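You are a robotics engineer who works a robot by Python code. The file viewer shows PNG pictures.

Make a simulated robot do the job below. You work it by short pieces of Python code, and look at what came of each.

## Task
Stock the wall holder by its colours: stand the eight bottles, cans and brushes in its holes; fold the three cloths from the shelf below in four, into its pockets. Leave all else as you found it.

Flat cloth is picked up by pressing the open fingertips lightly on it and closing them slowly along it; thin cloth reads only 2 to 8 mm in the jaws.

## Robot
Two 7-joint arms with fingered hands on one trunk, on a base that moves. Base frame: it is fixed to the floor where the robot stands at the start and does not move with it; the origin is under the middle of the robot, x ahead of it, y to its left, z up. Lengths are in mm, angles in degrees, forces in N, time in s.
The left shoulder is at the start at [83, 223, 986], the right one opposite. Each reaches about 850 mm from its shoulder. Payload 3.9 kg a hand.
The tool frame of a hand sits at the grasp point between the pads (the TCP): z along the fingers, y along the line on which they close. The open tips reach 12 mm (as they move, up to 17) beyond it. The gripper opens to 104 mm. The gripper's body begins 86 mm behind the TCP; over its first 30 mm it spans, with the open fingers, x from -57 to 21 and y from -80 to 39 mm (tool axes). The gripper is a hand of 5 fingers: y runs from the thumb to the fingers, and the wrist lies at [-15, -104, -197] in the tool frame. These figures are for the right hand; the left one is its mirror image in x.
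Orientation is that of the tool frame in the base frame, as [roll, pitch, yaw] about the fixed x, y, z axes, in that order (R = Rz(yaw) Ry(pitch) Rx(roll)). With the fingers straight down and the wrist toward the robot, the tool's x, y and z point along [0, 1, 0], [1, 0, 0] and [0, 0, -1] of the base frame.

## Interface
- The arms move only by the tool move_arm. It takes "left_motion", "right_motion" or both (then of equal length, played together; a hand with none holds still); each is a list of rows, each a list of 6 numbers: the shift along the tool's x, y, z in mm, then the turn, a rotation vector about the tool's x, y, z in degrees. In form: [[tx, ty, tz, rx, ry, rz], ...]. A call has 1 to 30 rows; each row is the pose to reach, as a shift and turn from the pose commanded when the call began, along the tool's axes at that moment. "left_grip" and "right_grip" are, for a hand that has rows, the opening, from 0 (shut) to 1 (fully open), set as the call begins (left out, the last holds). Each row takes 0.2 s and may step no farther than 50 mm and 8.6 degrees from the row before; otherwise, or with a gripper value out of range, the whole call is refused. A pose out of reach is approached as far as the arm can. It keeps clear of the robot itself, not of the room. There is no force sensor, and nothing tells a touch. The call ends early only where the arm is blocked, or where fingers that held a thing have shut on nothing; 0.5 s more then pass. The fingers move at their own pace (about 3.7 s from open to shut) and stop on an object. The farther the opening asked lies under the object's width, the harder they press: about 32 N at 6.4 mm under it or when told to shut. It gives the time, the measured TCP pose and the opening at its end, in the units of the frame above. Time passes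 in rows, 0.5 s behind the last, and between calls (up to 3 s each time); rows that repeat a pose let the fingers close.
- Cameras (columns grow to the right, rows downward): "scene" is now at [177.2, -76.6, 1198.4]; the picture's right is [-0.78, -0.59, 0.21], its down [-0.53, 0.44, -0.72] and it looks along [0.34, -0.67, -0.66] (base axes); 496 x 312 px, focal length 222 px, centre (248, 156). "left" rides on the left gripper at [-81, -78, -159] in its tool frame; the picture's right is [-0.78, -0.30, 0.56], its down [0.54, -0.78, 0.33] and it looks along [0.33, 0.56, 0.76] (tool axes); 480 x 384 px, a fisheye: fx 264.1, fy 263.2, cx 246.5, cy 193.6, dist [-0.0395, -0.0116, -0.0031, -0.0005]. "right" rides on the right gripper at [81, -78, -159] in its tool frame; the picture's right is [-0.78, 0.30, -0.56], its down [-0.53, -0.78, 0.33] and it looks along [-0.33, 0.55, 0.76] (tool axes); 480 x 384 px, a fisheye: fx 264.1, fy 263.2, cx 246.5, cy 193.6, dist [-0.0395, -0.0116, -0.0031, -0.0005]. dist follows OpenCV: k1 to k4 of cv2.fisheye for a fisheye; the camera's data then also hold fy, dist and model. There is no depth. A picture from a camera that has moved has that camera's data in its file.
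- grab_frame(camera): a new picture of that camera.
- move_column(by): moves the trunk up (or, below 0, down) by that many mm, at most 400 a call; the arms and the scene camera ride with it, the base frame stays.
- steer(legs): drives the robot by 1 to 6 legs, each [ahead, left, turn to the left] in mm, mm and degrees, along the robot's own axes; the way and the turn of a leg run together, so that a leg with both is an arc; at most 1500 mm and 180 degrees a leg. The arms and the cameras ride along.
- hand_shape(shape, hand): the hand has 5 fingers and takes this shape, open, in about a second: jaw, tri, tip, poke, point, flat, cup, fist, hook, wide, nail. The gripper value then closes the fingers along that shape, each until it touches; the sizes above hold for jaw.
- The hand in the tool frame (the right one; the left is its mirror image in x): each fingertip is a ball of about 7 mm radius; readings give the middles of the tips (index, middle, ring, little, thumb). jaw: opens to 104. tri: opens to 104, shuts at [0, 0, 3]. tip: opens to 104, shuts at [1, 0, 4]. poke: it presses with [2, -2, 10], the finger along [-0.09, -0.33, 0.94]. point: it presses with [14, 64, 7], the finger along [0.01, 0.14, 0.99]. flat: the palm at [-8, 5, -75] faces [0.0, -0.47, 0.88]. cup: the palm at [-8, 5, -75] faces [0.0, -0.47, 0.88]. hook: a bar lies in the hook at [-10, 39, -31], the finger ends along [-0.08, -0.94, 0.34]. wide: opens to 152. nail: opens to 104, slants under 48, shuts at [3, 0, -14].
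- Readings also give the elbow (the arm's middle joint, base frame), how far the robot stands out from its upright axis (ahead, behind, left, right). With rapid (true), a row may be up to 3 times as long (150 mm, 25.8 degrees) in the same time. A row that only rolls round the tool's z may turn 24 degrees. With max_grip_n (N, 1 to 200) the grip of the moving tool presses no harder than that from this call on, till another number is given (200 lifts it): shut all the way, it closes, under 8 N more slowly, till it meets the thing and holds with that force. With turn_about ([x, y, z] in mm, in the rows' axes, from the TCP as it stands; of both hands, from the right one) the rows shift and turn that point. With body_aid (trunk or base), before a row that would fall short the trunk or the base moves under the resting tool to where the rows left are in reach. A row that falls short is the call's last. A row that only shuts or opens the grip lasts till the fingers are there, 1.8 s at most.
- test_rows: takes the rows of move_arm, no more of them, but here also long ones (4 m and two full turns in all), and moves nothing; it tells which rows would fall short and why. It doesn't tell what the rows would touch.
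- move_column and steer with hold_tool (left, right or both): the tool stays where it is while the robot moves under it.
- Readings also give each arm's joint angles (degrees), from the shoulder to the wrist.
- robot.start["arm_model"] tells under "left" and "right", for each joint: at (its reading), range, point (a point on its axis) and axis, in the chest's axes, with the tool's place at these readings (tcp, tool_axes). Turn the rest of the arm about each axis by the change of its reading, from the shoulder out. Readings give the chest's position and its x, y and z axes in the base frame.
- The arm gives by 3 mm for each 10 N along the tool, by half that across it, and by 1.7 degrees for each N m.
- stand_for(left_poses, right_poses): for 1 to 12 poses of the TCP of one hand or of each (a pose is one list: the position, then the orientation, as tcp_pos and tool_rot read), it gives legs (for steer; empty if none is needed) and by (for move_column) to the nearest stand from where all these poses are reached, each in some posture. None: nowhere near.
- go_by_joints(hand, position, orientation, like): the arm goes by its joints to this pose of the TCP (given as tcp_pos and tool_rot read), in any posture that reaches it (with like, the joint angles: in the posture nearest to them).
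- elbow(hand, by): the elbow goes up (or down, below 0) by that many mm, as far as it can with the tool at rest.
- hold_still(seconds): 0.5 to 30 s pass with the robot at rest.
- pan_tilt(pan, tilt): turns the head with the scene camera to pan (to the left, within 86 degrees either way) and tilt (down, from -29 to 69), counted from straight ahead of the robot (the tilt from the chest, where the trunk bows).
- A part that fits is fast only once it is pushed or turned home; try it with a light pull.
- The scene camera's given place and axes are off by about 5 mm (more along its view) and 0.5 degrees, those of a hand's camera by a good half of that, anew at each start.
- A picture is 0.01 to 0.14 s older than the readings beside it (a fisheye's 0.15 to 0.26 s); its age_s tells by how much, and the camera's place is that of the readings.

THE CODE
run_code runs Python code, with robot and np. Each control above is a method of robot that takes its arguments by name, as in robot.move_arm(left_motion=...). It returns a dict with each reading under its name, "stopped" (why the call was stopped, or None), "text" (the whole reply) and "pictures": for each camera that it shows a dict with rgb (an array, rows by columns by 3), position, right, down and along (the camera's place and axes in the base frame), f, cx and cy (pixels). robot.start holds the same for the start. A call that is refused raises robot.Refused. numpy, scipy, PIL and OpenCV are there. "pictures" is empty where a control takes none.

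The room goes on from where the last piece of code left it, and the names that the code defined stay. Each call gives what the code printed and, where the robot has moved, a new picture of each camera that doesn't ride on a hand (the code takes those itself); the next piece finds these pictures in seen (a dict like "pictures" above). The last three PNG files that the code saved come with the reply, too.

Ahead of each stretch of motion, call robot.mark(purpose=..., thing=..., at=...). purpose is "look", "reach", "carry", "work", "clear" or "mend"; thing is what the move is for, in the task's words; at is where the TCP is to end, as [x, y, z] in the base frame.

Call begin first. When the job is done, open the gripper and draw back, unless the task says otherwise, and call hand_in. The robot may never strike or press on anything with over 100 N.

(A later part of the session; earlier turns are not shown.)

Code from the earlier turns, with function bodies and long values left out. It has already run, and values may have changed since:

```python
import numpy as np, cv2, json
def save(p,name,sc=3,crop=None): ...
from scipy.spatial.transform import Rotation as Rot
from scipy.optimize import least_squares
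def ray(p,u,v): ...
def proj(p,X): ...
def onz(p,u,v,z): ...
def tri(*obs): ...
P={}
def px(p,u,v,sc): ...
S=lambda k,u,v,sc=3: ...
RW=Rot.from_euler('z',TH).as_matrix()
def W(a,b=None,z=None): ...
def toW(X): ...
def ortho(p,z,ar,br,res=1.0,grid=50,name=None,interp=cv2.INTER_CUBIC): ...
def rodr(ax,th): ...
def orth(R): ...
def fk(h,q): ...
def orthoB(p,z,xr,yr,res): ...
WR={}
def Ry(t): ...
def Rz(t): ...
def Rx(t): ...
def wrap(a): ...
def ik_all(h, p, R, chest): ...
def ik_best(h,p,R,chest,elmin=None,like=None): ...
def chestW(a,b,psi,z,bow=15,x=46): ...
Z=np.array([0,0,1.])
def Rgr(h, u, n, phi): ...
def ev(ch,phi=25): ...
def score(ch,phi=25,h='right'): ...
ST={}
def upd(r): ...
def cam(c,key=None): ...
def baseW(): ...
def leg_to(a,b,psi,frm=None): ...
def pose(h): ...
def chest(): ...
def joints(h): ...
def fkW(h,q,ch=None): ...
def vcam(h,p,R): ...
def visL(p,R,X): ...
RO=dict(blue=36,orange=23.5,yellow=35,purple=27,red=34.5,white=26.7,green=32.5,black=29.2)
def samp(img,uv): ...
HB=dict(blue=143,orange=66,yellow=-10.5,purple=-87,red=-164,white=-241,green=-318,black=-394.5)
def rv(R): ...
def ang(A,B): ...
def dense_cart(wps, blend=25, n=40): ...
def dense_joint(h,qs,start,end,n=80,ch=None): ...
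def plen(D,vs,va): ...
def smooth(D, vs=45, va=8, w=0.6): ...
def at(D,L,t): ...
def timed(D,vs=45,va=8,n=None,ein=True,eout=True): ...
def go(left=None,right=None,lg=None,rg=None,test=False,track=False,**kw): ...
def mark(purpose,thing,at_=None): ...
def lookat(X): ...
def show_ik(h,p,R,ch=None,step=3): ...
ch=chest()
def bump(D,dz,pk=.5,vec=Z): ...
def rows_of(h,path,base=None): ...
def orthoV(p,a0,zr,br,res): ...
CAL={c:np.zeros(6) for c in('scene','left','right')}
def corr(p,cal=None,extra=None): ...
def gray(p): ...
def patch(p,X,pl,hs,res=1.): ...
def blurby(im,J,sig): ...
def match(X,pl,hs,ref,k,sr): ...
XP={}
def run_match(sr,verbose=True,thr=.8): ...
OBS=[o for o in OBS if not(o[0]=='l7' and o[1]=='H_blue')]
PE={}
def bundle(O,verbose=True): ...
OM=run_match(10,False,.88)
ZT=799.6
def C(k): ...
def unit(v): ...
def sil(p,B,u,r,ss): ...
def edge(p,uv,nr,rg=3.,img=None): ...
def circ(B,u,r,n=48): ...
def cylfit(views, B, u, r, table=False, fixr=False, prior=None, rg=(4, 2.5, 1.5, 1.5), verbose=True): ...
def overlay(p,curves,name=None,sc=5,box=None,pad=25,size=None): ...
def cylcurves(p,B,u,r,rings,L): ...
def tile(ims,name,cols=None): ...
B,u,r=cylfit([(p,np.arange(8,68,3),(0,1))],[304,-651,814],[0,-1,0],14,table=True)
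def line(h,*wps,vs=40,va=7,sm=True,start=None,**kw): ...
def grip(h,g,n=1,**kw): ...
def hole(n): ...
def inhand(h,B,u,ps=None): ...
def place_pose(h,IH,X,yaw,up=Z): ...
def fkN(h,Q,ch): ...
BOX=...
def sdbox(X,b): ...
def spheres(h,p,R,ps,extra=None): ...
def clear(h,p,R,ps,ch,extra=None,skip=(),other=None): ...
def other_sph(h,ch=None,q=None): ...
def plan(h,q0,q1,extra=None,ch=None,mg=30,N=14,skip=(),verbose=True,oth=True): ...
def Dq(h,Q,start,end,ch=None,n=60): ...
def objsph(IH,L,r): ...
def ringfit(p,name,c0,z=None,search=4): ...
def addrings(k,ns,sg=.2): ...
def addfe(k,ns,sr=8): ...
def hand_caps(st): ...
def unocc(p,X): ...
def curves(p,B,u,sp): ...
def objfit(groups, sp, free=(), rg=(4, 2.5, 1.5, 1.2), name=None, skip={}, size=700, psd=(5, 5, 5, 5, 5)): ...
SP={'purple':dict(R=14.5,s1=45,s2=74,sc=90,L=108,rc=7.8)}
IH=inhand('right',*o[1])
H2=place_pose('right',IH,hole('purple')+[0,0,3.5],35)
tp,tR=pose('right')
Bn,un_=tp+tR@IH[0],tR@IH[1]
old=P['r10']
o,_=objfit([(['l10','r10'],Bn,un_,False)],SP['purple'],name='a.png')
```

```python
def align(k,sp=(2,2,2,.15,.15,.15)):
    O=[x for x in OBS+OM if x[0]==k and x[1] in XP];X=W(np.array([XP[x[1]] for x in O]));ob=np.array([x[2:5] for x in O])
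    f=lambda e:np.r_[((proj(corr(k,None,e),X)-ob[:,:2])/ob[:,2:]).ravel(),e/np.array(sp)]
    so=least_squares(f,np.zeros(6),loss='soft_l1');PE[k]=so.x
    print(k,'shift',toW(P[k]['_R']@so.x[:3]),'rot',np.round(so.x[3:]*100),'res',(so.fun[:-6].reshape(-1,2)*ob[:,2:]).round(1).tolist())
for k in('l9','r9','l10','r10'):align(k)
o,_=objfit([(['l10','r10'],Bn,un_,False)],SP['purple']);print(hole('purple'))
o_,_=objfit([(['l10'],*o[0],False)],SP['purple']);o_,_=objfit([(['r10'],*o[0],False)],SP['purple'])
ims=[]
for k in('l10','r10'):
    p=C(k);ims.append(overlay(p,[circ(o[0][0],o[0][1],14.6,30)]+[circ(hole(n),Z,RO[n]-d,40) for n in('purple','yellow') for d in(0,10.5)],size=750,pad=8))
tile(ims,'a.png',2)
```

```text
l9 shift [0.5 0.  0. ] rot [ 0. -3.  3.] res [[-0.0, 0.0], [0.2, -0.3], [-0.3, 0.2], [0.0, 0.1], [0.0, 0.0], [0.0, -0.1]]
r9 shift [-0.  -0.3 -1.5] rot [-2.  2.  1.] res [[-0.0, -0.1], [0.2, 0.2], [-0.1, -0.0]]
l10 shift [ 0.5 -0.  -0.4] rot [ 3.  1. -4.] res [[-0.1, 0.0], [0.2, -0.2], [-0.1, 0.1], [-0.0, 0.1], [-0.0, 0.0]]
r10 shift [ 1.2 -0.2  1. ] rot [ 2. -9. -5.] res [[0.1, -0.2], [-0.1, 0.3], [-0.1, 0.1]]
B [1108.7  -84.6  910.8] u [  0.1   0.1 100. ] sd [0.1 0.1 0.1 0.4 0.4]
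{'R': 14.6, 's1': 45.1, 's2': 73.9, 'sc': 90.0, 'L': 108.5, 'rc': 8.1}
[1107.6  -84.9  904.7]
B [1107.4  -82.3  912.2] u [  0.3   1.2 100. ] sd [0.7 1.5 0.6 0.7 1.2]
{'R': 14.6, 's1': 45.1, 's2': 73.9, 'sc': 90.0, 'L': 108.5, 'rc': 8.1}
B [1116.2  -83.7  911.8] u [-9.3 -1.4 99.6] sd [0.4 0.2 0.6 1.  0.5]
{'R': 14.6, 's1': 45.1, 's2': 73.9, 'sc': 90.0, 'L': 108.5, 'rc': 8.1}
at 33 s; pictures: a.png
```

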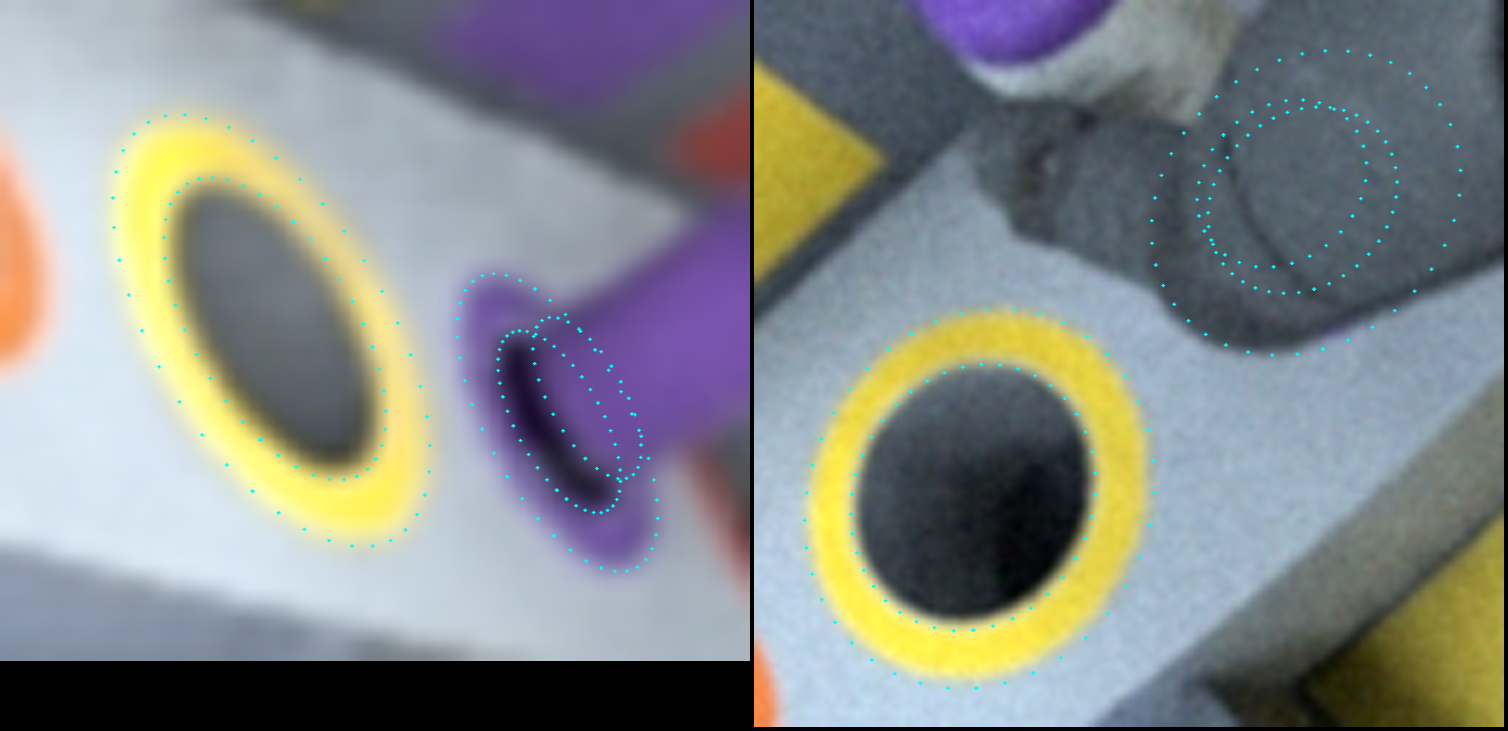

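```python
tp,tR=pose('right');IH=inhand('right',*o[0])
go(right=line('right',tp+[-.8,-.2,-4],tp+[-.8,-.2,-29],vs=7))
print(ST['right_fingertips'])
cam('right','r11');cam('left','l11')
tp,tR=pose('right');Bn,un_=tp+tR@IH[0],tR@IH[1];print('pred',Bn);PE['l11']=PE['l10'];PE['r11']=PE['r10']
tile([overlay(C(k),cylcurves(C(k),Bn,un_,14.6,[(74,0),(108.5,8)],76),size=750,pad=35) for k in('l11','r11')],'a.png')
```

```text
right at [1108.1  -89.8  940.5] err [ 0.1 -0.   0.6] 0.1 w 18.5 q [ 65.8   5.6 -76.   88.4  -6.9 -86.  154.1] t 34.2
[[8.5, 14.5, 4.5], [-9.8, 15.4, 3.3], [-25.9, -4.3, -64.7], [-37.5, -5.3, -70.2], [-1.4, -22.8, 3.1]]
pred [1108.1  -85.   882.4]
at 34 s; pictures: scene, a.png
```

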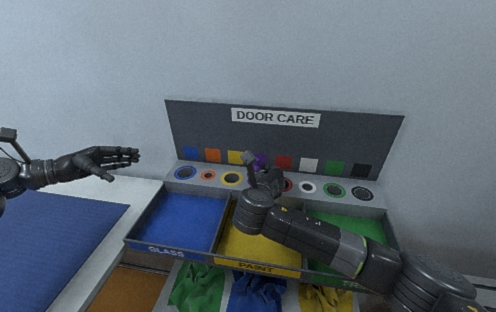

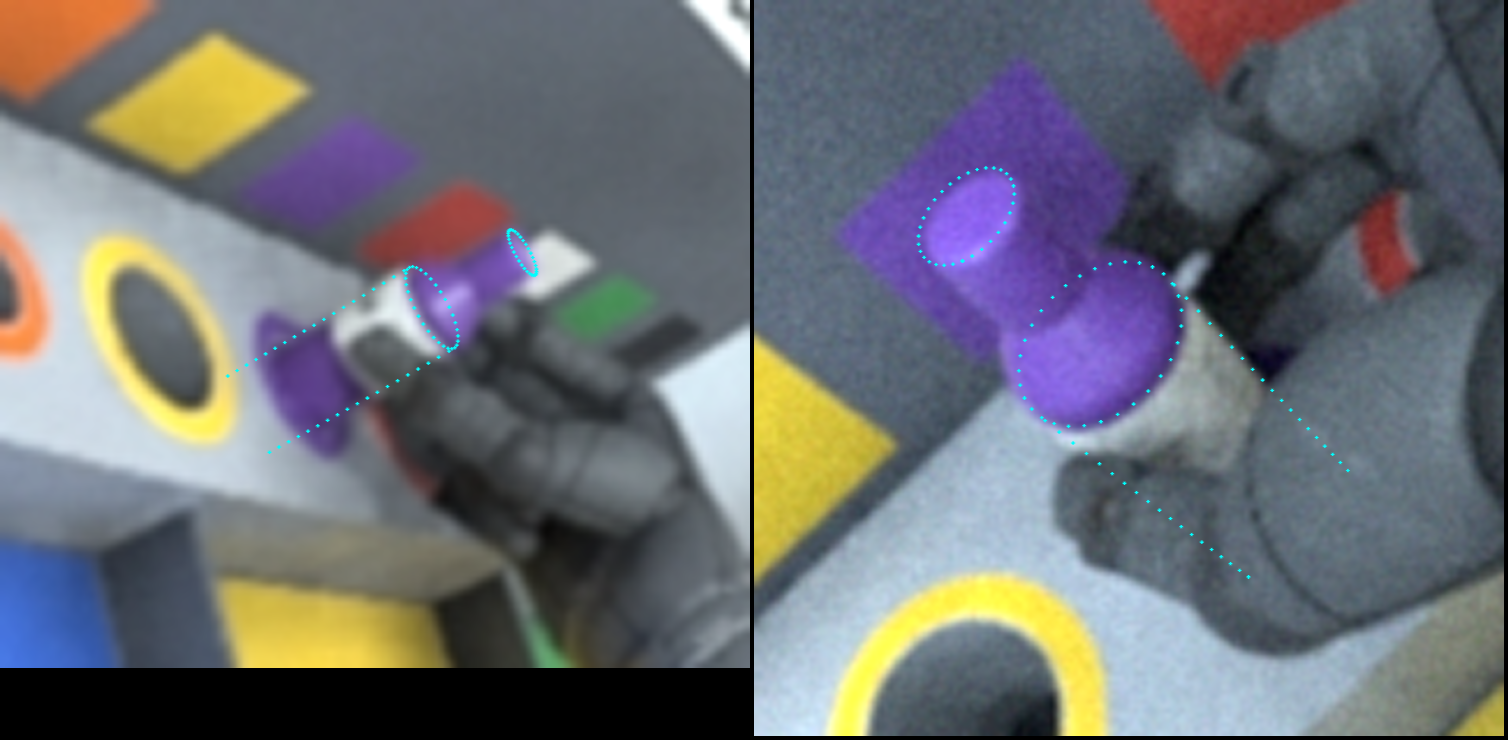

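```python
tp,tR=pose('right')
go(right=line('right',tp+[0,0,-4.5],vs=7))
mark('clear','purple bottle')
grip('right',.48)
cam('left','l12');PE['l12']=PE['l10']
tp,tR=pose('right')
Ro=Rgr('right',[0,1,0],-Z,25);hov=(np.array([305,-935,885.]),Ro)
show_ik('right',*hov,step=2)
back=(tp-tR[:,2]*55+[0,0,15],tR)
qb=ik_best('right',*back,ch,like=joints('right'))[0]
overlay(C('l12'),cylcurves(C('l12'),hole('purple')-[0,0,55],Z,14.6,[(74,0),(108.5,8)],76),'a.png',size=750,pad=35)
```

```text
right at [1108.7  -89.5  936.4] err [0.5 0.3 0.4] 0.0 w 18.5 q [ 65.5   5.5 -76.2  88.   -7.3 -85.6 154.3] t 34.8
right w 49.9 [[9.3, 32.6, 3.6], [-8.4, 32.1, 4.5], [-0.3, -32.8, 2.5]] t 36.6
    [ -58.   80. -113.   53.  -52. -106. -157.] [ 455. -704. 1105.] 8
    [ -39.   44.  140.   53.   50. -107. -115.] [ 355. -621.  979.] 7
    [ -44.   40.  132.   53.   61. -103. -111.] [ 334. -608.  983.] 12
    [ -49.   37.  125.   53.   72.  -98. -109.] [ 314. -595.  992.] 17
    [ -55.   34.  117.   53.   83.  -92. -108.] [ 295. -585. 1006.] 11
    [ -60.   32.  109.   53.   94.  -87. -108.] [ 279. -576. 1024.] 6
    [ -45.   79. -130.   53.  134.  109.   25.] [ 456. -703. 1092.] 6
    [ -42.   42.  136.   53. -124.  105.   67.] [ 345. -614.  980.] 10
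    [ -47.   38.  128.   53. -113.  100.   70.] [ 324. -601.  987.] 15
    [ -52.   35.  121.   53. -102.   95.   72.] [ 304. -590.  999.] 14
    [-58.  33. 113.  53. -92.  89.  72.] [ 287. -580. 1015.] 8
    [  69.  103.  141.   53.  -74.  -97. -162.] [ 442. -702. 1154.] 6
    [  92.  100.  108.   53.  -63. -102. -160.] [ 451. -705. 1130.] 12
    [ 122.  100.   67.   53.  -52. -106. -157.] [ 455. -704. 1105.] 9
    [ 143.  103.   36.   53.  -40. -110. -153.] [ 455. -701. 1079.] 5
    [ 141.  136.  -40.   53.   50. -107. -115.] [ 355. -621.  979.] 8
    [ 136.  140.  -48.   53.   61. -103. -111.] [ 334. -608.  983.] 7
    [  70.  136. -141.   53. -154.  -64. -147.] [ 312. -622. 1213.] 6
    [ 79. 101. 126.  53. 111.  99.  19.] [ 447. -703. 1142.] 16
    [107.  99.  87.  53. 122. 104.  22.] [ 453. -705. 1117.] 11
    [135. 101.  50.  53. 134. 109.  25.] [ 456. -703. 1092.] 6
    [ 143.  134.  -36.   53. -136.  109.   63.] [ 366. -628.  979.] 6
    [ 138.  138.  -44.   53. -124.  105.   67.] [ 345. -614.  980.] 9
    [ 133.  142.  -52.   53. -113.  100.   70.] [ 324. -601.  987.] 5
    [  77.  141. -129.   53.    6.   61.   42.] [ 286. -602. 1194.] 6
    [  72.  138. -137.   53.   19.   63.   36.] [ 303. -616. 1208.] 9
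at 37 s; pictures: scene, a.png
```

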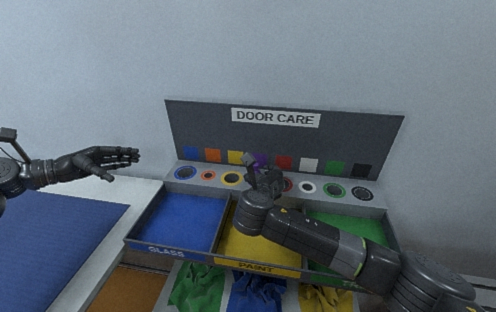

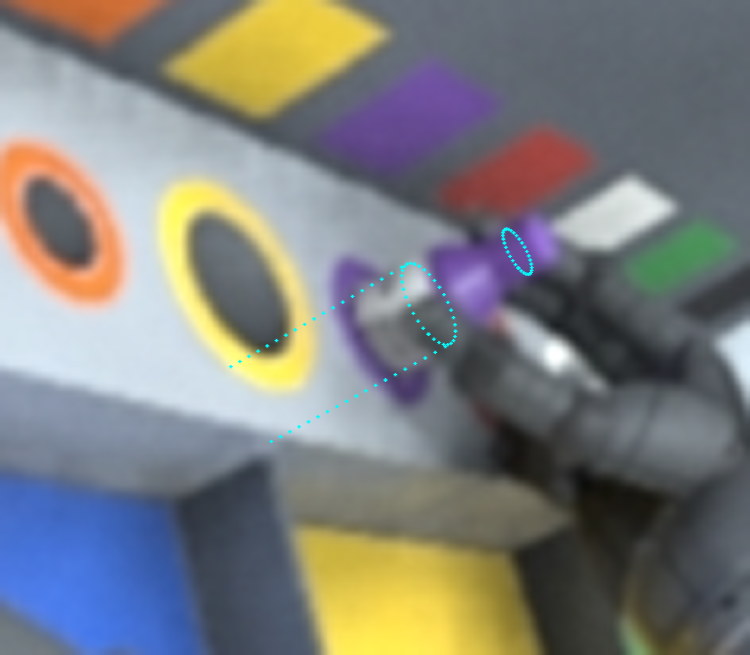

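```python
OB={'black':((413,-713),(-1,0)),'green':((605,-852),(-1,0)),'white':((615,-692),(-1,0)),'red':((334,-563),(-1,0)),'yellow':((407,-829),(-1,0)),'orange':((305,-947),(0,1)),'blue':((615,-606),(-1,0))}
def ik_nat(h,p,R,ch,elmin=930,like=None):
    r=ik_all(h,np.array(p,float),R,ch)
    if r is None: return None
    Q,el,mg=r;c,Rc=ch;ec=(el-c)@Rc;sg=1 if h=='left' else -1
    ok=((sg*ec[:,1]>200)|(ec[:,0]>200))&(el[:,2]>elmin)&(Q[:,5]<5)&(Q[:,2]<80)&(Q[:,2]>-135)&(Q[:,4]>-70)&(Q[:,1]<125)
    if not ok.any(): return None
    Q,el,mg=Q[ok],el[ok],mg[ok];i=np.argmax(mg) if like is None else np.argmin(np.abs(Q-like).sum(1)+5*np.maximum(0,14-mg))
    return Q[i],el[i],mg[i]
def scoreL(ch,phi=25):
    pk=[];pl=[]
    for k,(p,u) in OB.items():
        r=[ik_nat('left',[*p,z],Rgr('left',[*u,0],-Z,phi),ch) for z in(822,880)];pk.append(-1 if any(x is None for x in r) else int(min(x[2] for x in r)))
        n=Rz(np.radians(-5 if k=='red' else -20))@[1,0,0]
        r=[ik_nat('left',[1108,HB[k],z],Rgr('left',Z,n,phi),ch) for z in(940,1020)];pl.append(-1 if any(x is None for x in r) else int(min(x[2] for x in r)))
    return pk,pl
res=[]
for a in(200,240,280,320,360,400):
  for b in(-240,-200,-160):
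    for psi in(-115,-105,-95,-85,-75):
        pk,pl=scoreL(chestW(a,b,psi,1133,4.3,-7));res.append((sum(min(x,15) for x in pk+pl),(a,b,psi),pk,pl))
res.sort(key=lambda x:-x[0]);print(list(OB))
for r_ in res[:16]: print(r_)
```

```text
['black', 'green', 'white', 'red', 'yellow', 'orange', 'blue']
(194, (200, -160, -85), [36, 42, 44, 20, 36, -1, 25], [51, 48, 33, 31, 26, 38, 18])
(194, (240, -160, -85), [34, 45, 41, 24, 30, -1, 22], [29, 29, 30, 30, 22, 38, 28])
(194, (280, -160, -85), [32, 44, 39, 23, 24, -1, 21], [26, 29, 30, 15, 17, 37, 28])
(192, (200, -240, -75), [32, 49, 35, 13, 33, -1, 17], [41, 42, 36, 30, 24, 33, 23])
(192, (200, -200, -85), [32, 54, 34, 13, 41, -1, 17], [48, 31, 35, 31, 30, 29, 16])
(189, (320, -160, -85), [31, 40, 38, 18, 17, -1, 20], [18, 30, 17, 10, 17, 36, 31])
(180, (240, -200, -85), [30, 50, 32, 18, 37, -1, 14], [40, 29, 31, 25, 28, 32, 2])
(178, (200, -200, -75), [36, 40, 44, 20, 26, -1, 25], [44, 42, 44, 28, -1, 28, 38])
(178, (240, -200, -75), [33, 38, 41, 20, 21, -1, 22], [26, 33, 29, 29, -1, 25, 38])
(178, (280, -200, -75), [29, 35, 40, 15, 15, -1, 21], [21, 27, 29, 29, -1, 23, 37])
(177, (240, -240, -75), [32, 46, 32, 18, 27, -1, 14], [33, 35, 31, 30, -1, 30, 30])
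(177, (320, -200, -105), [23, 40, 14, 17, 31, 33, -1], [17, -1, 22, 31, 27, 38, 24])
(176, (280, -200, -85), [30, 49, 31, 20, 31, -1, 13], [33, 29, 26, 19, 26, 32, -1])
(175, (320, -160, -95), [29, 47, 31, 21, 35, -1, 12], [30, 15, 21, -1, 34, 30, 39])
(174, (280, -240, -75), [29, 43, 31, 13, 21, -1, 13], [25, 28, 30, 29, -1, 34, 28])
(174, (320, -200, -85), [29, 46, 30, 15, 24, -1, 12], [30, 30, 20, 14, 31, 30, -1])
at 37 s; pictures: none, as the robot has not moved
```

```python
res=[]
for a in(220,250,280,310,340):
  for b in(-220,-200,-180,-160):
    for psi in(-110,-105,-100,-95):
        pk,pl=scoreL(chestW(a,b,psi,1133,4.3,-7));res.append((sum(min(x,22) for x in pk[:6]+pl[:6]),(a,b,psi),pk,pl))
res.sort(key=lambda x:-x[0])
for r_ in res[:12]: print(r_)
c2=chestW(280,-190,-100,1133,4.3,-7)
for k in('black','red','orange'):
    p,u_=OB[k];print(k);show_ik('left',[*p,822],Rgr('left',[*u_,0],-Z,25),c2,step=4)
    print(' hole');show_ik('left',[1108,HB[k],960],Rgr('left',Z,Rz(np.radians(-20))@[1,0,0],25),c2,step=4)
```

```text
(246, (220, -160, -110), [25, 50, 23, 4, 36, 24, 7], [23, 25, 38, 33, 43, 30, -1])
(240, (220, -180, -110), [21, 49, 20, 1, 34, 39, 4], [23, 27, 36, 33, 39, 26, -1])
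(226, (250, -160, -110), [26, 47, 21, 8, 34, 22, 5], [-1, 22, 32, 37, 37, 33, 2])
(225, (250, -180, -105), [25, 47, 20, 9, 33, 24, 4], [28, -1, 24, 34, 21, 38, 23])
(224, (220, -180, -105), [25, 49, 22, 5, 35, 26, 6], [22, -1, 26, 32, 32, 35, 8])
(223, (310, -200, -105), [23, 41, 14, 16, 31, 34, -1], [18, -1, 22, 32, 28, 38, 23])
(223, (340, -200, -105), [22, 39, 14, 20, 30, 29, -1], [14, -1, 23, 28, 26, 38, 25])
(219, (250, -180, -110), [22, 46, 17, 5, 32, 38, 1], [-1, 23, 37, 36, 38, 29, 1])
(218, (220, -200, -110), [17, 47, 16, -1, 32, 50, 1], [24, 28, 37, 35, 36, 10, -1])
(216, (220, -200, -105), [21, 47, 18, 2, 33, 40, 3], [-1, 22, 34, 38, 39, 31, -1])
(216, (340, -220, -110), [19, 36, 6, 16, 27, 52, -1], [-1, 24, 26, 31, 40, 27, 5])
(214, (220, -220, -100), [21, 47, 18, 2, 32, 41, 2], [32, -1, 24, 28, 20, 36, 5])
black
    [  43.   27.  -47.  109.    2. -109.   40.] [ 596. -477.  904.] 6
    [  61.   37.  -72.  109.   21. -105.   60.] [ 633. -522.  987.] 10
    [  85.   38. -101.  109.   38.  -95.   78.] [ 632. -556. 1083.] 20
    [ 106.   30. -128.  109.   50.  -81.   93.] [ 593. -571. 1175.] 19
    [  67.   38.  -79.  109. -154.  103. -115.] [ 636. -532. 1010.] 10
    [  91.   37. -109.  109. -139.   92.  -98.] [ 626. -561. 1107.] 23
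    [ 110.   27. -134.  109. -127.   77.  -84.] [ 578. -572. 1195.] 13
 hole
    [ 161.   53.  113.   97.   54.  -50. -125.] [ 753. -386. 1292.] 9
    [ 136.   46.  116.   97.   58.  -34. -110.] [ 713. -466. 1267.] 31
    [115.  39. 113.  97.  51. -19. -86.] [ 673. -526. 1208.] 34
    [ 95.  33. 108.  97.  -7. -10. -11.] [ 641. -555. 1127.] 39
    [ 76.  28. 101.  97. -54. -21.  53.] [ 620. -550. 1037.] 46
    [ 56.  26.  94.  97. -58. -36.  75.] [ 616. -510.  954.] 47
    [-21.  40.  66.  97. -22. -87. 136.] [ 734. -204.  911.] 28
    [-43.  47.  64.  97.  -7. -92. 154.] [ 771. -159.  982.] 18
    [ 161.   53.  113.   97. -126.   50.   55.] [ 753. -386. 1292.] 9
    [ 136.   46.  116.   97. -122.   34.   70.] [ 713. -466. 1267.] 31
    [ 115.   39.  113.   97. -129.   19.   94.] [ 673. -526. 1208.] 34
    [  85.   30.  105.   97.  139.   14. -148.] [ 629. -557. 1082.] 24
    [  66.   27.   98.   97.  122.   29. -114.] [ 616. -534.  994.] 42
    [ 47.  26.  89.  97. 124.  44. -97.] [ 621. -479.  919.] 40
    [ -26.  128.  -66.   97.   56.  -46. -122.] [ 743. -407. 1289.] 19
    [ -49.  136.  -65.   97.   58.  -30. -105.] [ 703. -483. 1255.] 11
    [ 153.  138. -115.   97.  -18.  -89.  140.] [ 744. -190.  926.] 9
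    [ 131.  131. -115.   97.   -3.  -92.  158.] [ 779. -152. 1003.] 14
    [  64.  118.  -97.   97.   31.  -82. -162.] [ 810. -193. 1198.] 10
    [  28.  119.  -81.   97.   42.  -71. -146.] [ 797. -260. 1260.] 26
    [  -5.  123.  -70.   97.   51.  -57. -132.] [ 770. -343. 1291.] 24
    [ -32.  130.  -65.   97. -123.   42.   62.] [ 733. -428. 1284.] 17
    [ -55.  137.  -65.   97. -123.   26.   80.] [ 693. -499. 1241.] 10
    [  81.  120. -104.   97. -156.   86.   10.] [ 810. -169. 1158.] 8
    [  46.  118.  -89.   97. -143.   77.   26.] [ 806. -224. 1233.] 21
    [  10.  121.  -75.   97. -133.   64.   41.] [ 785. -301. 1280.] 26
red
    [  95.   16. -117.  125.   54. -107.  114.] [ 512. -588. 1125.] 8
    [ 112.    4. -132.  125.   66.  -88.  125.] [ 450. -574. 1217.] 15
    [  95.   16. -117.  125. -126.  107.  -66.] [ 512. -588. 1125.] 8
    [ 112.    4. -132.  125. -114.   88.  -55.] [ 450. -574. 1217.] 15
 hole
    [166.  61.  73. 104.   7. -44. -73.] [ 782. -351. 1265.] 4
    [126.  64.  93. 104.   0. -43. -44.] [ 775. -420. 1196.] 40
    [ 88.  60. 111. 104.  -7. -44. -16.] [ 758. -456. 1106.] 36
    [ 59.  52. 120. 104. -12. -47.  11.] [ 734. -453. 1011.] 27
    [ 36.  42. 121. 104. -15. -52.  37.] [ 707. -410.  928.] 26
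    [-46.  17.  91. 104.  -1. -67. 131.] [653. -48. 935.] 20
    [  24.  128. -120.  104.   13.  -48. -106.] [ 774. -235. 1304.] 19
    [  -6.  120. -111.  104.    9.  -45.  -80.] [ 781. -329. 1277.] 27
    [-44. 116. -92. 104.   2. -43. -52.] [ 778. -406. 1216.] 22
    [  47.  137. -121.  104.   15.  -53. -131.] [ 756. -140. 1291.] 10
orange
   none
 hole
    [ -41.   80. -125.   81.  -11.  -58.  -16.] [ 821. -256. 1086.] 22
    [-46.  11. 119.  81.  27. -42.  89.] [617. -27. 934.] 20
    [-60.   6. 102.  81.  26. -35. 112.] [598.  20. 993.] 6
    [ -46.   11.  119.   81. -153.   42.  -91.] [617. -27. 934.] 11
    [ -60.    6.  102.   81. -154.   35.  -68.] [598.  20. 993.] 6
    [139. 100.  55.  81. -11. -58. -16.] [ 821. -256. 1086.] 31
    [166. 132. -13.  81.   7. -59.  26.] [ 756. -218.  933.] 4
at 37 s; pictures: none, as the robot has not moved
```

```python
def ik_nat(h,p,R,ch,elmin=930,like=None):
    r=ik_all(h,np.array(p,float),R,ch)
    if r is None: return None
    Q,el,mg=r;c,Rc=ch;ec=(el-c)@Rc;sg=1 if h=='left' else -1
    mg=np.minimum(mg,(92-Q[:,1])*1.5)
    ok=((sg*ec[:,1]>200)|(ec[:,0]>200))&(el[:,2]>elmin)&(Q[:,5]<5)&(Q[:,2]<80)&(Q[:,2]>-135)&(Q[:,4]>-70)&(mg>0)
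    if not ok.any(): return None
    Q,el,mg=Q[ok],el[ok],mg[ok];i=np.argmax(mg) if like is None else np.argmin(np.abs(Q-like).sum(1)+5*np.maximum(0,14-mg))
    return Q[i],el[i],mg[i]
res=[]
for a in(160,200,240,280,320):
  for b in(-240,-210,-180,-150):
    for psi in(-85,-80,-75,-70,-65,-60):
        pk,pl=scoreL(chestW(a,b,psi,1133,4.3,-7));res.append((sum(min(x,20) for x in pk+pl),(a,b,psi),pk,pl))
res.sort(key=lambda x:-x[0]);print(list(OB))
for r_ in res[:12]: print(r_)
c2=chestW(*res[0][1],1133,4.3,-7)
for k in OB:
    p,u_=OB[k];print(k,ik_nat('left',[*p,822],Rgr('left',[*u_,0],-Z,25),c2),ik_nat('left',[1108,HB[k],960],Rgr('left',Z,Rz(np.radians(-20))@[1,0,0],25),c2))
```

```text
['black', 'green', 'white', 'red', 'yellow', 'orange', 'blue']
(251, (160, -240, -60), [34, 18, 51, 19, 15, -1, 33], [37, 49, 45, 51, 61, 55, 40])
(238, (280, -150, -85), [33, 42, 40, 23, 22, -1, 23], [22, 23, 23, 14, 12, 18, 15])
(234, (160, -240, -65), [38, 32, 47, 16, 23, -1, 29], [43, 50, 47, 52, 61, 44, -1])
(233, (240, -150, -85), [35, 40, 44, 24, 28, -1, 24], [28, 29, 28, 24, 5, 19, 10])
(231, (160, -210, -70), [37, 30, 50, 18, 25, -1, 30], [42, 52, 49, 54, 51, -1, 15])
(231, (280, -180, -80), [32, 39, 40, 19, 19, -1, 21], [21, 24, 24, 20, -1, 15, 20])
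(228, (200, -240, -60), [28, 20, 49, 20, 10, -1, 30], [43, 35, 34, 30, 54, 52, -1])
(228, (200, -210, -70), [35, 32, 46, 22, 20, -1, 27], [43, 38, 40, 44, 38, -1, 10])
(228, (200, -210, -65), [31, 18, 49, 21, 12, -1, 31], [44, 36, 36, 30, 44, 43, -1])
(228, (200, -180, -85), [34, 52, 39, 17, 39, -1, 21], [49, 30, 34, 29, 8, 18, 6])
(226, (160, -240, -70), [37, 42, 42, 12, 30, -1, 25], [50, 49, 49, 56, 38, -1, 16])
(226, (160, -150, -85), [37, 30, 47, 19, 39, -1, 30], [43, 59, 39, 36, 4, 18, 6])
black (array([ 77.3,  11.1, -91.2,  90.9,  29.6, -80.2,  47.8]), array([ 563.9, -402.7, 1034.5]), np.float64(34.11775358224415)) (array([ 62.7,  23. ,  31.2,  41.8, -68.5, -51.3, 130.5]), array([ 621.2, -313.7,  989. ]), np.float64(39.804333630392385))
green (array([ 81.9,  -4.3, -85.9,  20.6,  55.5, -42.2,  -0. ]), array([ 491. , -452.8, 1061.7]), np.float64(18.560985953372445)) (array([ 50.2,  28.9,  29.1,  57.3, -49.3, -54.7, 120.3]), array([ 622.9, -257.6,  946.5]), np.float64(51.65217518847487))
white (array([ 80.6,  34. , -91.7,  87.7,  37.8, -58.7,  31.7]), array([ 652.4, -309.5, 1062.3]), np.float64(55.2632710622142)) (array([ 36.2,  39.7,  25.9,  66. , -30.9, -59. , 120.3]), array([ 631. , -173.1,  930.7]), np.float64(51.735234105198685))
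red (array([  98.9,    2.6, -118.9,  121.3,   41.6,  -88.8,   91.3]), array([ 532.5, -440.3, 1146.9]), np.float64(22.71062833839629)) (array([ 22.1,  48. ,  30.5,  70.2, -18.1, -58.2, 121. ]), array([ 628.3, -100.1,  934. ]), np.float64(50.96172416494568))
yellow (array([ 79.6,  -7.5, -89.6,  52.1,  35.5, -64.4,  34.3]), array([ 472.2, -456.4, 1048.6]), np.float64(15.47395893688335)) (array([ 36.3,  40.4,  72. ,  66.9, -15.4, -42.3,  68.7]), array([ 633. , -154.8,  932.5]), np.float64(63.44053834641551))
orange None (array([ 27. ,  48.8,  78. ,  58.9,  -4. , -40.1,  63.9]), array([636.2, -95.9, 946.2]), np.float64(56.949530274296734))
blue (array([ 47.2,  39.8, -50.6, 107.1,  24.4, -75. ,  13.1]), array([ 635.8, -218.7,  947. ]), np.float64(36.884828385119334)) (array([  2.8,  59.3,  79.9,  44.7,  15. , -33.2,  69.7]), array([623.3,  -8.8, 979.7]), np.float64(42.70301730442592))
at 37 s; pictures: none, as the robot has not moved
```

```python
SC=lambda k,u,v,sc=3: px(C(k),u,v,sc)
print('cart far top corner',[ (toW(x[0]),x[1]) for x in [tri(SC('s4',1122,451),SC('s5',1085,458))]])
print('cart near top corner',[ (toW(x[0]),x[1]) for x in [tri(SC('s4',1040,835),SC('r7',678,285,2))]])
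print('white thing',[ (toW(x[0]),x[1]) for x in [tri(SC('s4',1412,611),SC('s5',1443,600),SC('s3',1418,626))]])
print('cart bottom',toW(onz(*SC('r7',640,303,2),100)),toW(onz(*SC('r7',390,338,2),100)))
def chk(st,names,yaws={}):
    c2=chestW(*st,1133,4.3,-7);print(st)
    for k in names:
        p,u_=OB[k];o=[ik_nat('left',[*p,z],Rgr('left',[*u_,0],-Z,25),c2) for z in(822,880)]+[ik_nat('left',[1108,HB[k],z],Rgr('left',Z,Rz(np.radians(yaws.get(k,-20)))@[1,0,0],25),c2) for z in(940,1020)]
        print('  ',k,[None if x is None else int(x[2]) for x in o],None if o[0] is None else o[0][0].round(),None if o[2] is None else o[2][0].round())
chk((185,-250,-85),['orange']);chk((200,-240,-92),['orange']);chk((230,-230,-95),['orange'])
for st in[(180,-235,-65),(190,-235,-62),(170,-240,-62)]: chk(st,OB,dict(red=-3,yellow=-3))
```

```text
cart far top corner [(array([   -1.4, -1727.2,   887.3]), [2.9, 2.9])]
cart near top corner [(array([  14.8, -558.1,  901.2]), [7.5, 7.5])]
white thing [(array([ -408.9, -1300.5,   876. ]), [1.1, 1.1, 0.3])]
cart bottom [-1928.4  1092.8   100. ] [-335.1 -268.4  100. ]
(185, -250, -85)
   orange [18, 28, 7, 5] [  73.   -4.   -7.   20.   45.  -69. -105.] [ -36.   87. -116.   54.  -19.  -37.  -23.]
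(200, -240, -92)
   orange [35, 40, 17, 16] [ 69.  12. -40.  37.  75. -64. -92.] [ -48.   78. -114.   54.  -15.  -41.  -15.]
(230, -230, -95)
   orange [35, 41, 20, 15] [ 69.  13. -40.  37.  74. -62. -89.] [ -40.   77. -126.   63.  -12.  -47.  -14.]
(180, -235, -65)
   black [35, 35, 45, 50] [  86.   13. -102.   94.   36.  -79.   59.] [ 53.  23.  38.  55. -65. -53. 125.]
   green [30, 32, 40, 52] [ 83.   7. -91.  39.  51. -47.  15.] [ 53.  18.  58.  67. -64. -42. 105.]
   white [50, 47, 42, 53] [ 80.  39. -91.  94.  35. -62.  37.] [ 52.  19.  68.  74. -51. -38.  86.]
   red [22, 18, 47, 54] [  99.    3. -119.  122.   44.  -92.   95.] [ 50.  25.  65.  69. -70. -46. 111.]
   yellow [20, 21, 41, 63] [ 79.  -3. -89.  57.  34. -68.  38.] [ -3.  50.  54.  71. -20. -62. 131.]
   orange [None, None, 52, None] None [-14.  48.  77.  65.   8. -40.  96.]
   blue [31, 28, 28, None] [ 43.  43. -47. 112.  22. -78.  17.] [-37.  54.  78.  52.  26. -27. 101.]
(190, -235, -62)
   black [31, 32, 44, 48] [ 77.   9. -92.  91.  29. -83.  51.] [ 53.  22.  30.  55. -61. -56. 127.]
   green [23, 26, 37, 50] [ 83.   0. -92.  32.  53. -46.  12.] [ 54.  14.  55.  68. -65. -43. 106.]
   white [52, 48, 38, 47] [ 80.  34. -92.  91.  36. -63.  36.] [ 53.  15.  65.  76. -53. -39.  87.]
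   red [21, 21, 32, 51] [  99.   -2. -118.  119.   44.  -91.   94.] [ 22.  48.  22.  71. -29. -77. 139.]
   yellow [14, 15, 53, 60] [ 80.  -9. -90.  52.  35. -66.  37.] [ 48.  31.  79.  73. -50. -38.  86.]
   orange [None, None, 51, 61] None [-15.  49.  70.  69.   7. -41. 103.]
   blue [33, 30, 45, None] [ 47.  39. -52. 111.  22. -79.  17.] [-21.  52.  79.  56.  21. -33.  89.]
(170, -240, -62)
   black [34, 34, 43, 50] [ 81.  12. -96.  93.  33. -80.  53.] [ 57.  22.  34.  48. -67. -51. 129.]
   green [25, 28, 46, 53] [ 83.   2. -92.  32.  55. -45.  10.] [ 49.  24.  42.  62. -56. -49. 115.]
   white [53, 50, 43, 55] [ 80.  36. -92.  91.  37. -61.  34.] [ 52.  20.  61.  70. -52. -40.  93.]
   red [22, 18, 50, 53] [  99.    2. -119.  122.   43.  -90.   93.] [ 47.  28.  54.  64. -65. -52. 118.]
   yellow [17, 18, 59, 63] [ 80.  -5. -90.  55.  35. -66.  36.] [ 41.  36.  72.  66. -49. -41.  97.]
   orange [None, None, 59, 59] None [  1.  50.  74.  61.   5. -39.  87.]
   blue [34, 30, 45, None] [ 45.  41. -49. 110.  23. -77.  15.] [-15.  57.  79.  47.  22. -30.  81.]
at 37 s; pictures: none, as the robot has not moved
```

```python
print('leg',toW(tri(SC('s0',845,868),SC('r0',255,685,2),SC('r4',246,673,2))[0]),toW(tri(SC('s0',673,585),SC('s1',1054,688),SC('s3',381,810),SC('r0',427,515,2))[0]),toW(tri(SC('s1',546,903),SC('s2',858,880),SC('l0',703,586,2),SC('r0',72,345,2))[0]))
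BOX['cart']=[(-700,25),(-2500,-550),(0,930)];BOX['purple']=[(1092,1124),(-101,-69),(900,970)]
def R2W(p,R=None,st=None):
    st=baseW() if st is None else st;Rr=Rz(np.radians(st[2]));X=np.array([st[0],st[1],0])+Rr@np.array(p,float)
    return X if R is None else (X,Rr@R)
def relchest():
    st=baseW();c,Rc=chest();Rr=Rz(np.radians(st[2]));return Rr.T@(c-[st[0],st[1],0]),Rr.T@Rc
def chest_at(st): return R2W(*relchest(),st=st)
def drivecheck(to,frm=None,qs=None,extra={},skip=()):
    c=baseW() if frm is None else np.array(frm,float);lg=leg_to(*to,frm=c);out=[]
    for f in np.linspace(0,1,13):
        t=np.radians(lg[2]*f);V=np.eye(2) if abs(t)<1e-5 else np.array([[np.sin(t),-(1-np.cos(t))],[1-np.cos(t),np.sin(t)]])/t
        d=Rz(np.radians(c[2]))@np.r_[V@np.array(lg[:2])*f,0];st=np.array([c[0]+d[0],c[1]+d[1],c[2]+lg[2]*f]);c2=chest_at(st)
        o=[]
        for h in('left','right'):
            X,rad=spheres(h,*fkN(h,np.array([(qs or {}).get(h,joints(h))]),c2),extra.get(h));o.append((np.min([sdbox(X,b) for k,b in BOX.items() if k not in skip],0)-rad).min())
        low=[[(255,1000),(-640,-545),(0,800)],[(570,720),(-600,-490),(0,700)],[(415,1200),(265,320),(0,800)],BOX['cart'],[(828,1200),(-440,200),(0,560)]]
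        o.append(min(sdbox(np.array([st[0],st[1],100]),b) for b in low)-272)
        rear=np.array([R2W([-400,y,790],st=st) for y in(-150,0,150)]+[R2W([150,y,790],st=st) for y in(-130,130)]);o.append(min(sdbox(rear,BOX[k]).min() for k in('white','slot','cart')))
        out.append(np.r_[st,o])
    out=np.array(out);print('leg',lg,'min clear L,R,base,torso',out[:,3:].min(0).round(),'at',out[:,3:].argmin(0));return lg
Rdown=np.array([[0,1,0],[1,0,0],[0,0,-1.]])
ch=chest()
RP=R2W([300,-470,1090],Rdown);qrp=ik_best('right',*RP,ch,like=np.array([55,95,-25,105,95,-80,15]))[0]
LPre=R2W([430,270,1020],Rz(np.radians(93))@Rgr('left',[0,1,0],-Z,25));qlp=ik_nat('left',*LPre,ch);print(qrp,qlp);show_ik('left',*LPre,step=3)
```

```text
leg [ 282.6 -592.5  -36.9] [ 920.9 -602.7  -26.4] [439.4 279.6  -1.7]
[ 76.  117.  -47.4 120.  105.3 -71.3   9.5] (array([ 45.9,  57.5, -11.1, 118.3,  93.7, -88.8, -50.7]), array([ 654.5,  335.9, 1008.1]), np.float64(25.722515308912676))
    [  44.   38.    4.  118.   82. -110.  -51.] [701. 263. 944.] 5
    [ 45.  53.  -7. 118.  91. -94. -50.] [666. 321. 989.] 21
    [ 52.  67. -23. 118.  99. -78. -52.] [ 634.  360. 1052.] 26
    [ 88.  78. -68. 118. 109. -63. -56.] [ 608.  378. 1127.] 26
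    [ 150.   74. -139.  118.  122.  -48.  -64.] [ 592.  373. 1206.] 8
    [ 44.  38.   4. 118. -98. 110. 129.] [701. 263. 944.] 5
    [ 45.  53.  -7. 118. -89.  94. 130.] [666. 321. 989.] 21
    [ 52.  67. -23. 118. -81.  78. 128.] [ 634.  360. 1052.] 26
    [ 88.  78. -68. 118. -71.  63. 124.] [ 608.  378. 1127.] 26
    [ 150.   74. -139.  118.  -58.   48.  116.] [ 592.  373. 1206.] 8
    [-21. 110.  29. 118. 128. -44. -69.] [ 589.  366. 1232.] 26
    [-10. 124.   9. 118. 152. -34. -88.] [ 587.  331. 1305.] 12
    [-21. 110.  29. 118. -52.  44. 111.] [ 589.  366. 1232.] 26
    [-10. 124.   9. 118. -28.  34.  92.] [ 587.  331. 1305.] 23
    [ -9. 139.  -2. 118.   5.  30.  62.] [ 596.  278. 1365.] 8
at 37 s; pictures: none, as the robot has not moved
```

```python
tp,tR=pose('right');back=(tp-tR[:,2]*50+[0,0,15],tR);qb=ik_best('right',*back,ch,like=joints('right'))[0]
qrp=ik_best('right',*RP,ch,like=np.array([45,85,-15,118,85,-95,10]))[0];print(qrp)
Qr=plan('right',qb,qrp,oth=None)
Ql=plan('left',joints('left'),qlp[0],oth=None)
Dr=smooth(dense_cart([(tp,tR),back],n=8)[:-1]+Dq('right',Qr,back,RP));Dl=Dq('left',Ql,pose('left'),LPre)
pr=timed(Dr);pl=timed(Dl,n=len(pr)-5);pl=[pose('left')]*5+pl;print(len(pr),len(timed(Dl)))
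print([int(np.linalg.norm(a[0]-(b[0]+b[1]@WR['right']))) for a,b in zip(pl,pr)])
r_=go(pl,pr,test=True)
drivecheck((205,-240,-93),qs={'left':qlp[0],'right':qrp})
```

```text
[ 76.  117.  -47.4 120.  105.3 -71.3   9.5]
cost 21
   [1072. -116.  973.] [ 67.  11. -75. 102.  -5. -94. 152.] 13
   [1052. -220.  993.] [ 70.  32. -66. 117.  19. -89. 128.] 75
   [1010. -329. 1015.] [ 74.  53. -59. 124.  43. -83. 102.] 100
   [ 951. -438. 1038.] [ 76.  74. -52. 127.  66. -78.  74.] 129
   [ 876. -542. 1063.] [ 77.  95. -49. 125.  87. -74.  43.] 180
   [ 788. -638. 1091.] [ 76. 117. -47. 120. 105. -71.  10.] 233
cost 10
   [ 986.  234. 1019.] [ 17.  60.   8.  83. 123. -63.  22.] 110
   [ 971.  199. 1021.] [ 23.  60.   6.  88. 118. -69.   7.] 107
   [ 955.  168. 1021.] [ 29.  60.   2.  94. 112. -74.  -9.] 101
   [ 941.  143. 1020.] [ 35.  59.  -2. 101. 106. -79. -23.] 100
   [ 929.  121. 1020.] [ 41.  59.  -6. 109. 100. -84. -37.] 104
   [ 918.  102. 1020.] [ 46.  57. -11. 118.  94. -89. -51.] 111
18 19
[362, 387, 434, 479, 526, 566, 597, 622, 647, 672, 697, 722, 747, 772, 797, 817, 829, 834]
every row is in reach
left fingertips at the last pose, as now bent (base frame): [[874.0, -272.0, 1016.0], [888.0, -278.0, 1022.0], [901.0, -283.0, 1033.0], [907.0, -282.0, 1057.0], [913.0, -162.0, 1020.0]]
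right fingertips at the last pose, as now bent (base frame): [[554.0, -870.0, 1085.0], [548.0, -887.0, 1085.0], [506.0, -889.0, 1145.0], [500.0, -899.0, 1152.0], [490.0, -856.0, 1085.0]]
leg [-160.4, -284.4, -93.1] min clear L,R,base,torso [ 54. 147.   2.  47.] at [6 9 8 7]
at 37 s; pictures: scene
```

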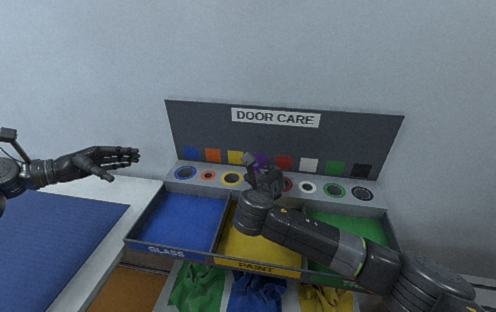

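```python
pl=[pose('left')]*3+timed(Dl);pr=timed(Dr,n=len(pl)-2)
mark('clear','purple bottle',RP[0])
go(pl,pr,lg=.5)
cam('scene','s13');cam('left','l13')
mid=(340,-165,-45);qs={'left':joints('left'),'right':joints('right')}
l1=drivecheck(mid);l2=drivecheck((205,-238,-93),frm=mid)
p=C('s13')
tile([overlay(p,cylcurves(p,hole('purple')-[0,0,45],Z,14.6,[(74,0),(108.5,8)],76),size=600,pad=30),
 overlay(C('l5'),[circ(hole(n)-[0,0,d],Z,RO[n]-11,40) for n in('black','green','white','red') for d in(0,55)],size=1000,pad=10)],'a.png')
```

```text
left at [ 915.4  100.6 1021.1] err [-2.1 -1.3  1.1] 0.2 w 51.5 q [ 45.7  59.5 -11.9 118.1  95.1 -87.2 -51.3] t 41.9
right at [ 786.  -636.6 1088.5] err [-2.8  1.7 -1.5] 0.6 w 49.9 q [ 89.  112.9 -54.3 121.8 100.5 -78.4  13.2] t 41.9
leg [-141.8, -54.4, -45.1] min clear L,R,base,torso [ 70. 164.  59. 147.] at [12  9  1  9]
leg [20.4, -156.7, -48.0] min clear L,R,base,torso [ 66. 146.  39.  91.] at [ 3  5 11 10]
at 42 s; pictures: scene, a.png
```

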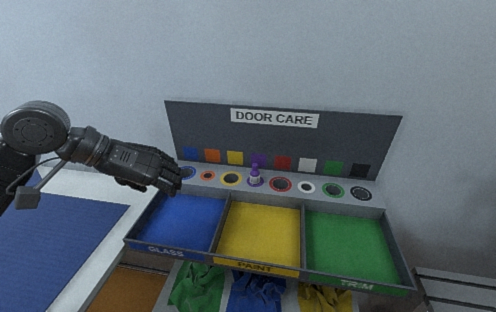

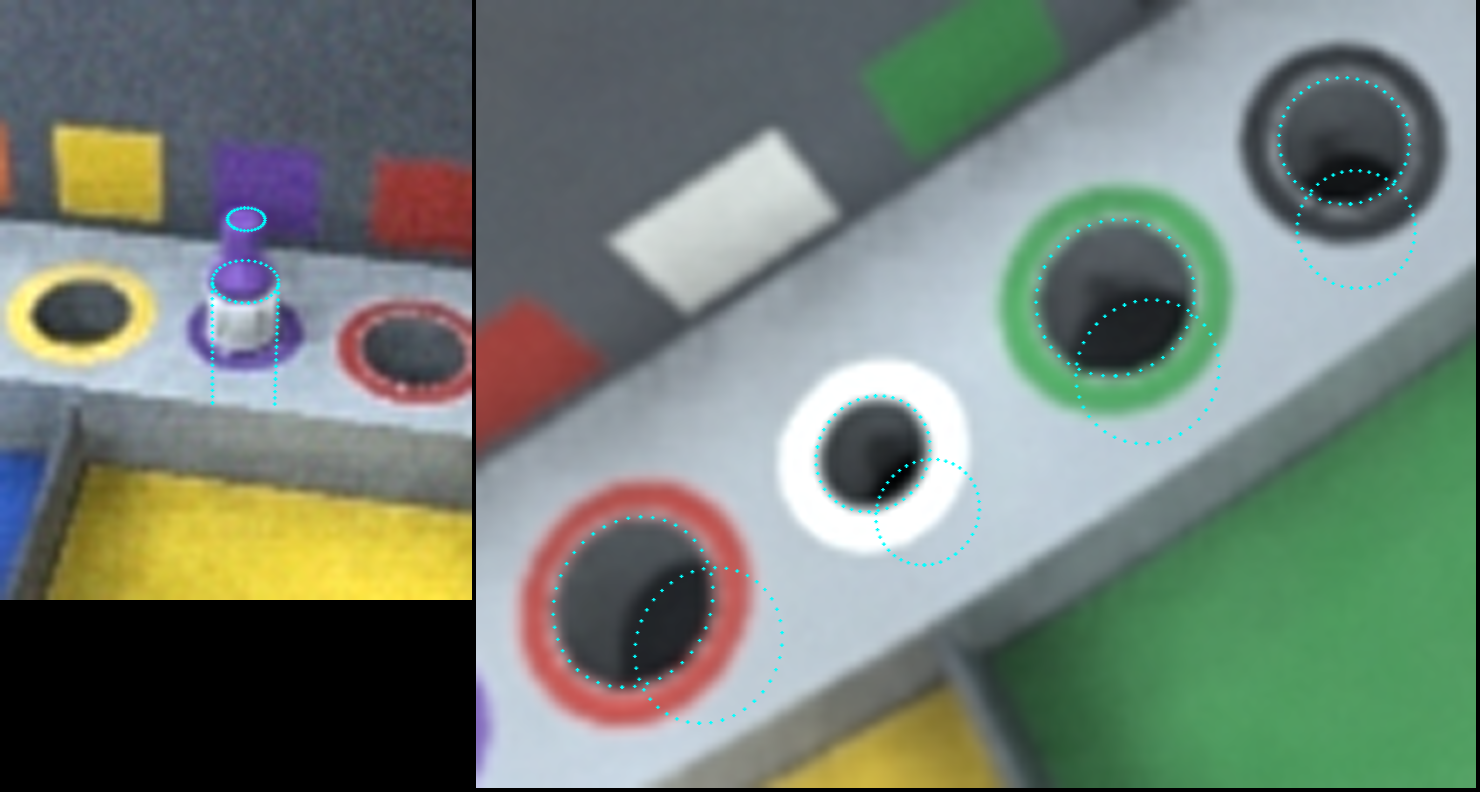

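```python
addrings('s13','yellow red white green black');addfe('s13','LBr LBl BTR S_orange S_yellow S_white S_black')
mark('reach','orange brush',[305,-947,815])
r_=upd(robot.steer(legs=[l1,l2]));print(baseW(),ST['stands out'],ST['time_s'])
upd(robot.hand_shape(shape='tri',hand='left'));print(ST['left_fingertips'],ST['left_grip_width'])
upd(robot.pan_tilt(pan=20,tilt=42))
cam('scene','s14');cam('left','l14');cam('right','r14')
save(P['s14'],'a.png',3);save(P['l14'],'b.png',2);save(P['r14'],'c.png',2)
```

```text
s13 yel [-0.9  0.2] 0.04 red [ 1.  -0.2] 0.17 whi [-0.3 -0.3] 0.02 gre [ 0.1 -0.4] 0.12 bla [ 0.5 -0.6] 0.08
s13 LBr [0.1 1.5] 0.96 LBl [ 0.5 -0.1] 0.97 BTR [-0.1  2. ] 0.98 S_orange [-0.2 -1.3] 0.95 S_yellow [-0.2 -0.5] 0.99 S_white [-0.2  1.3] 0.99 S_black [-0.4  1. ] 0.98
[ 207.4 -235.1  -93.3] [470.0, 400.0, 580.0, 600.0] 46.8
[[-8.8, 58.1, 2.5], [9.6, 59.5, 4.1], [25.3, -7.0, -51.9], [37.8, -9.4, -57.4], [-0.3, -59.0, 2.0]] 97.0
at 52 s; pictures: scene, a.png, b.png, c.png
```

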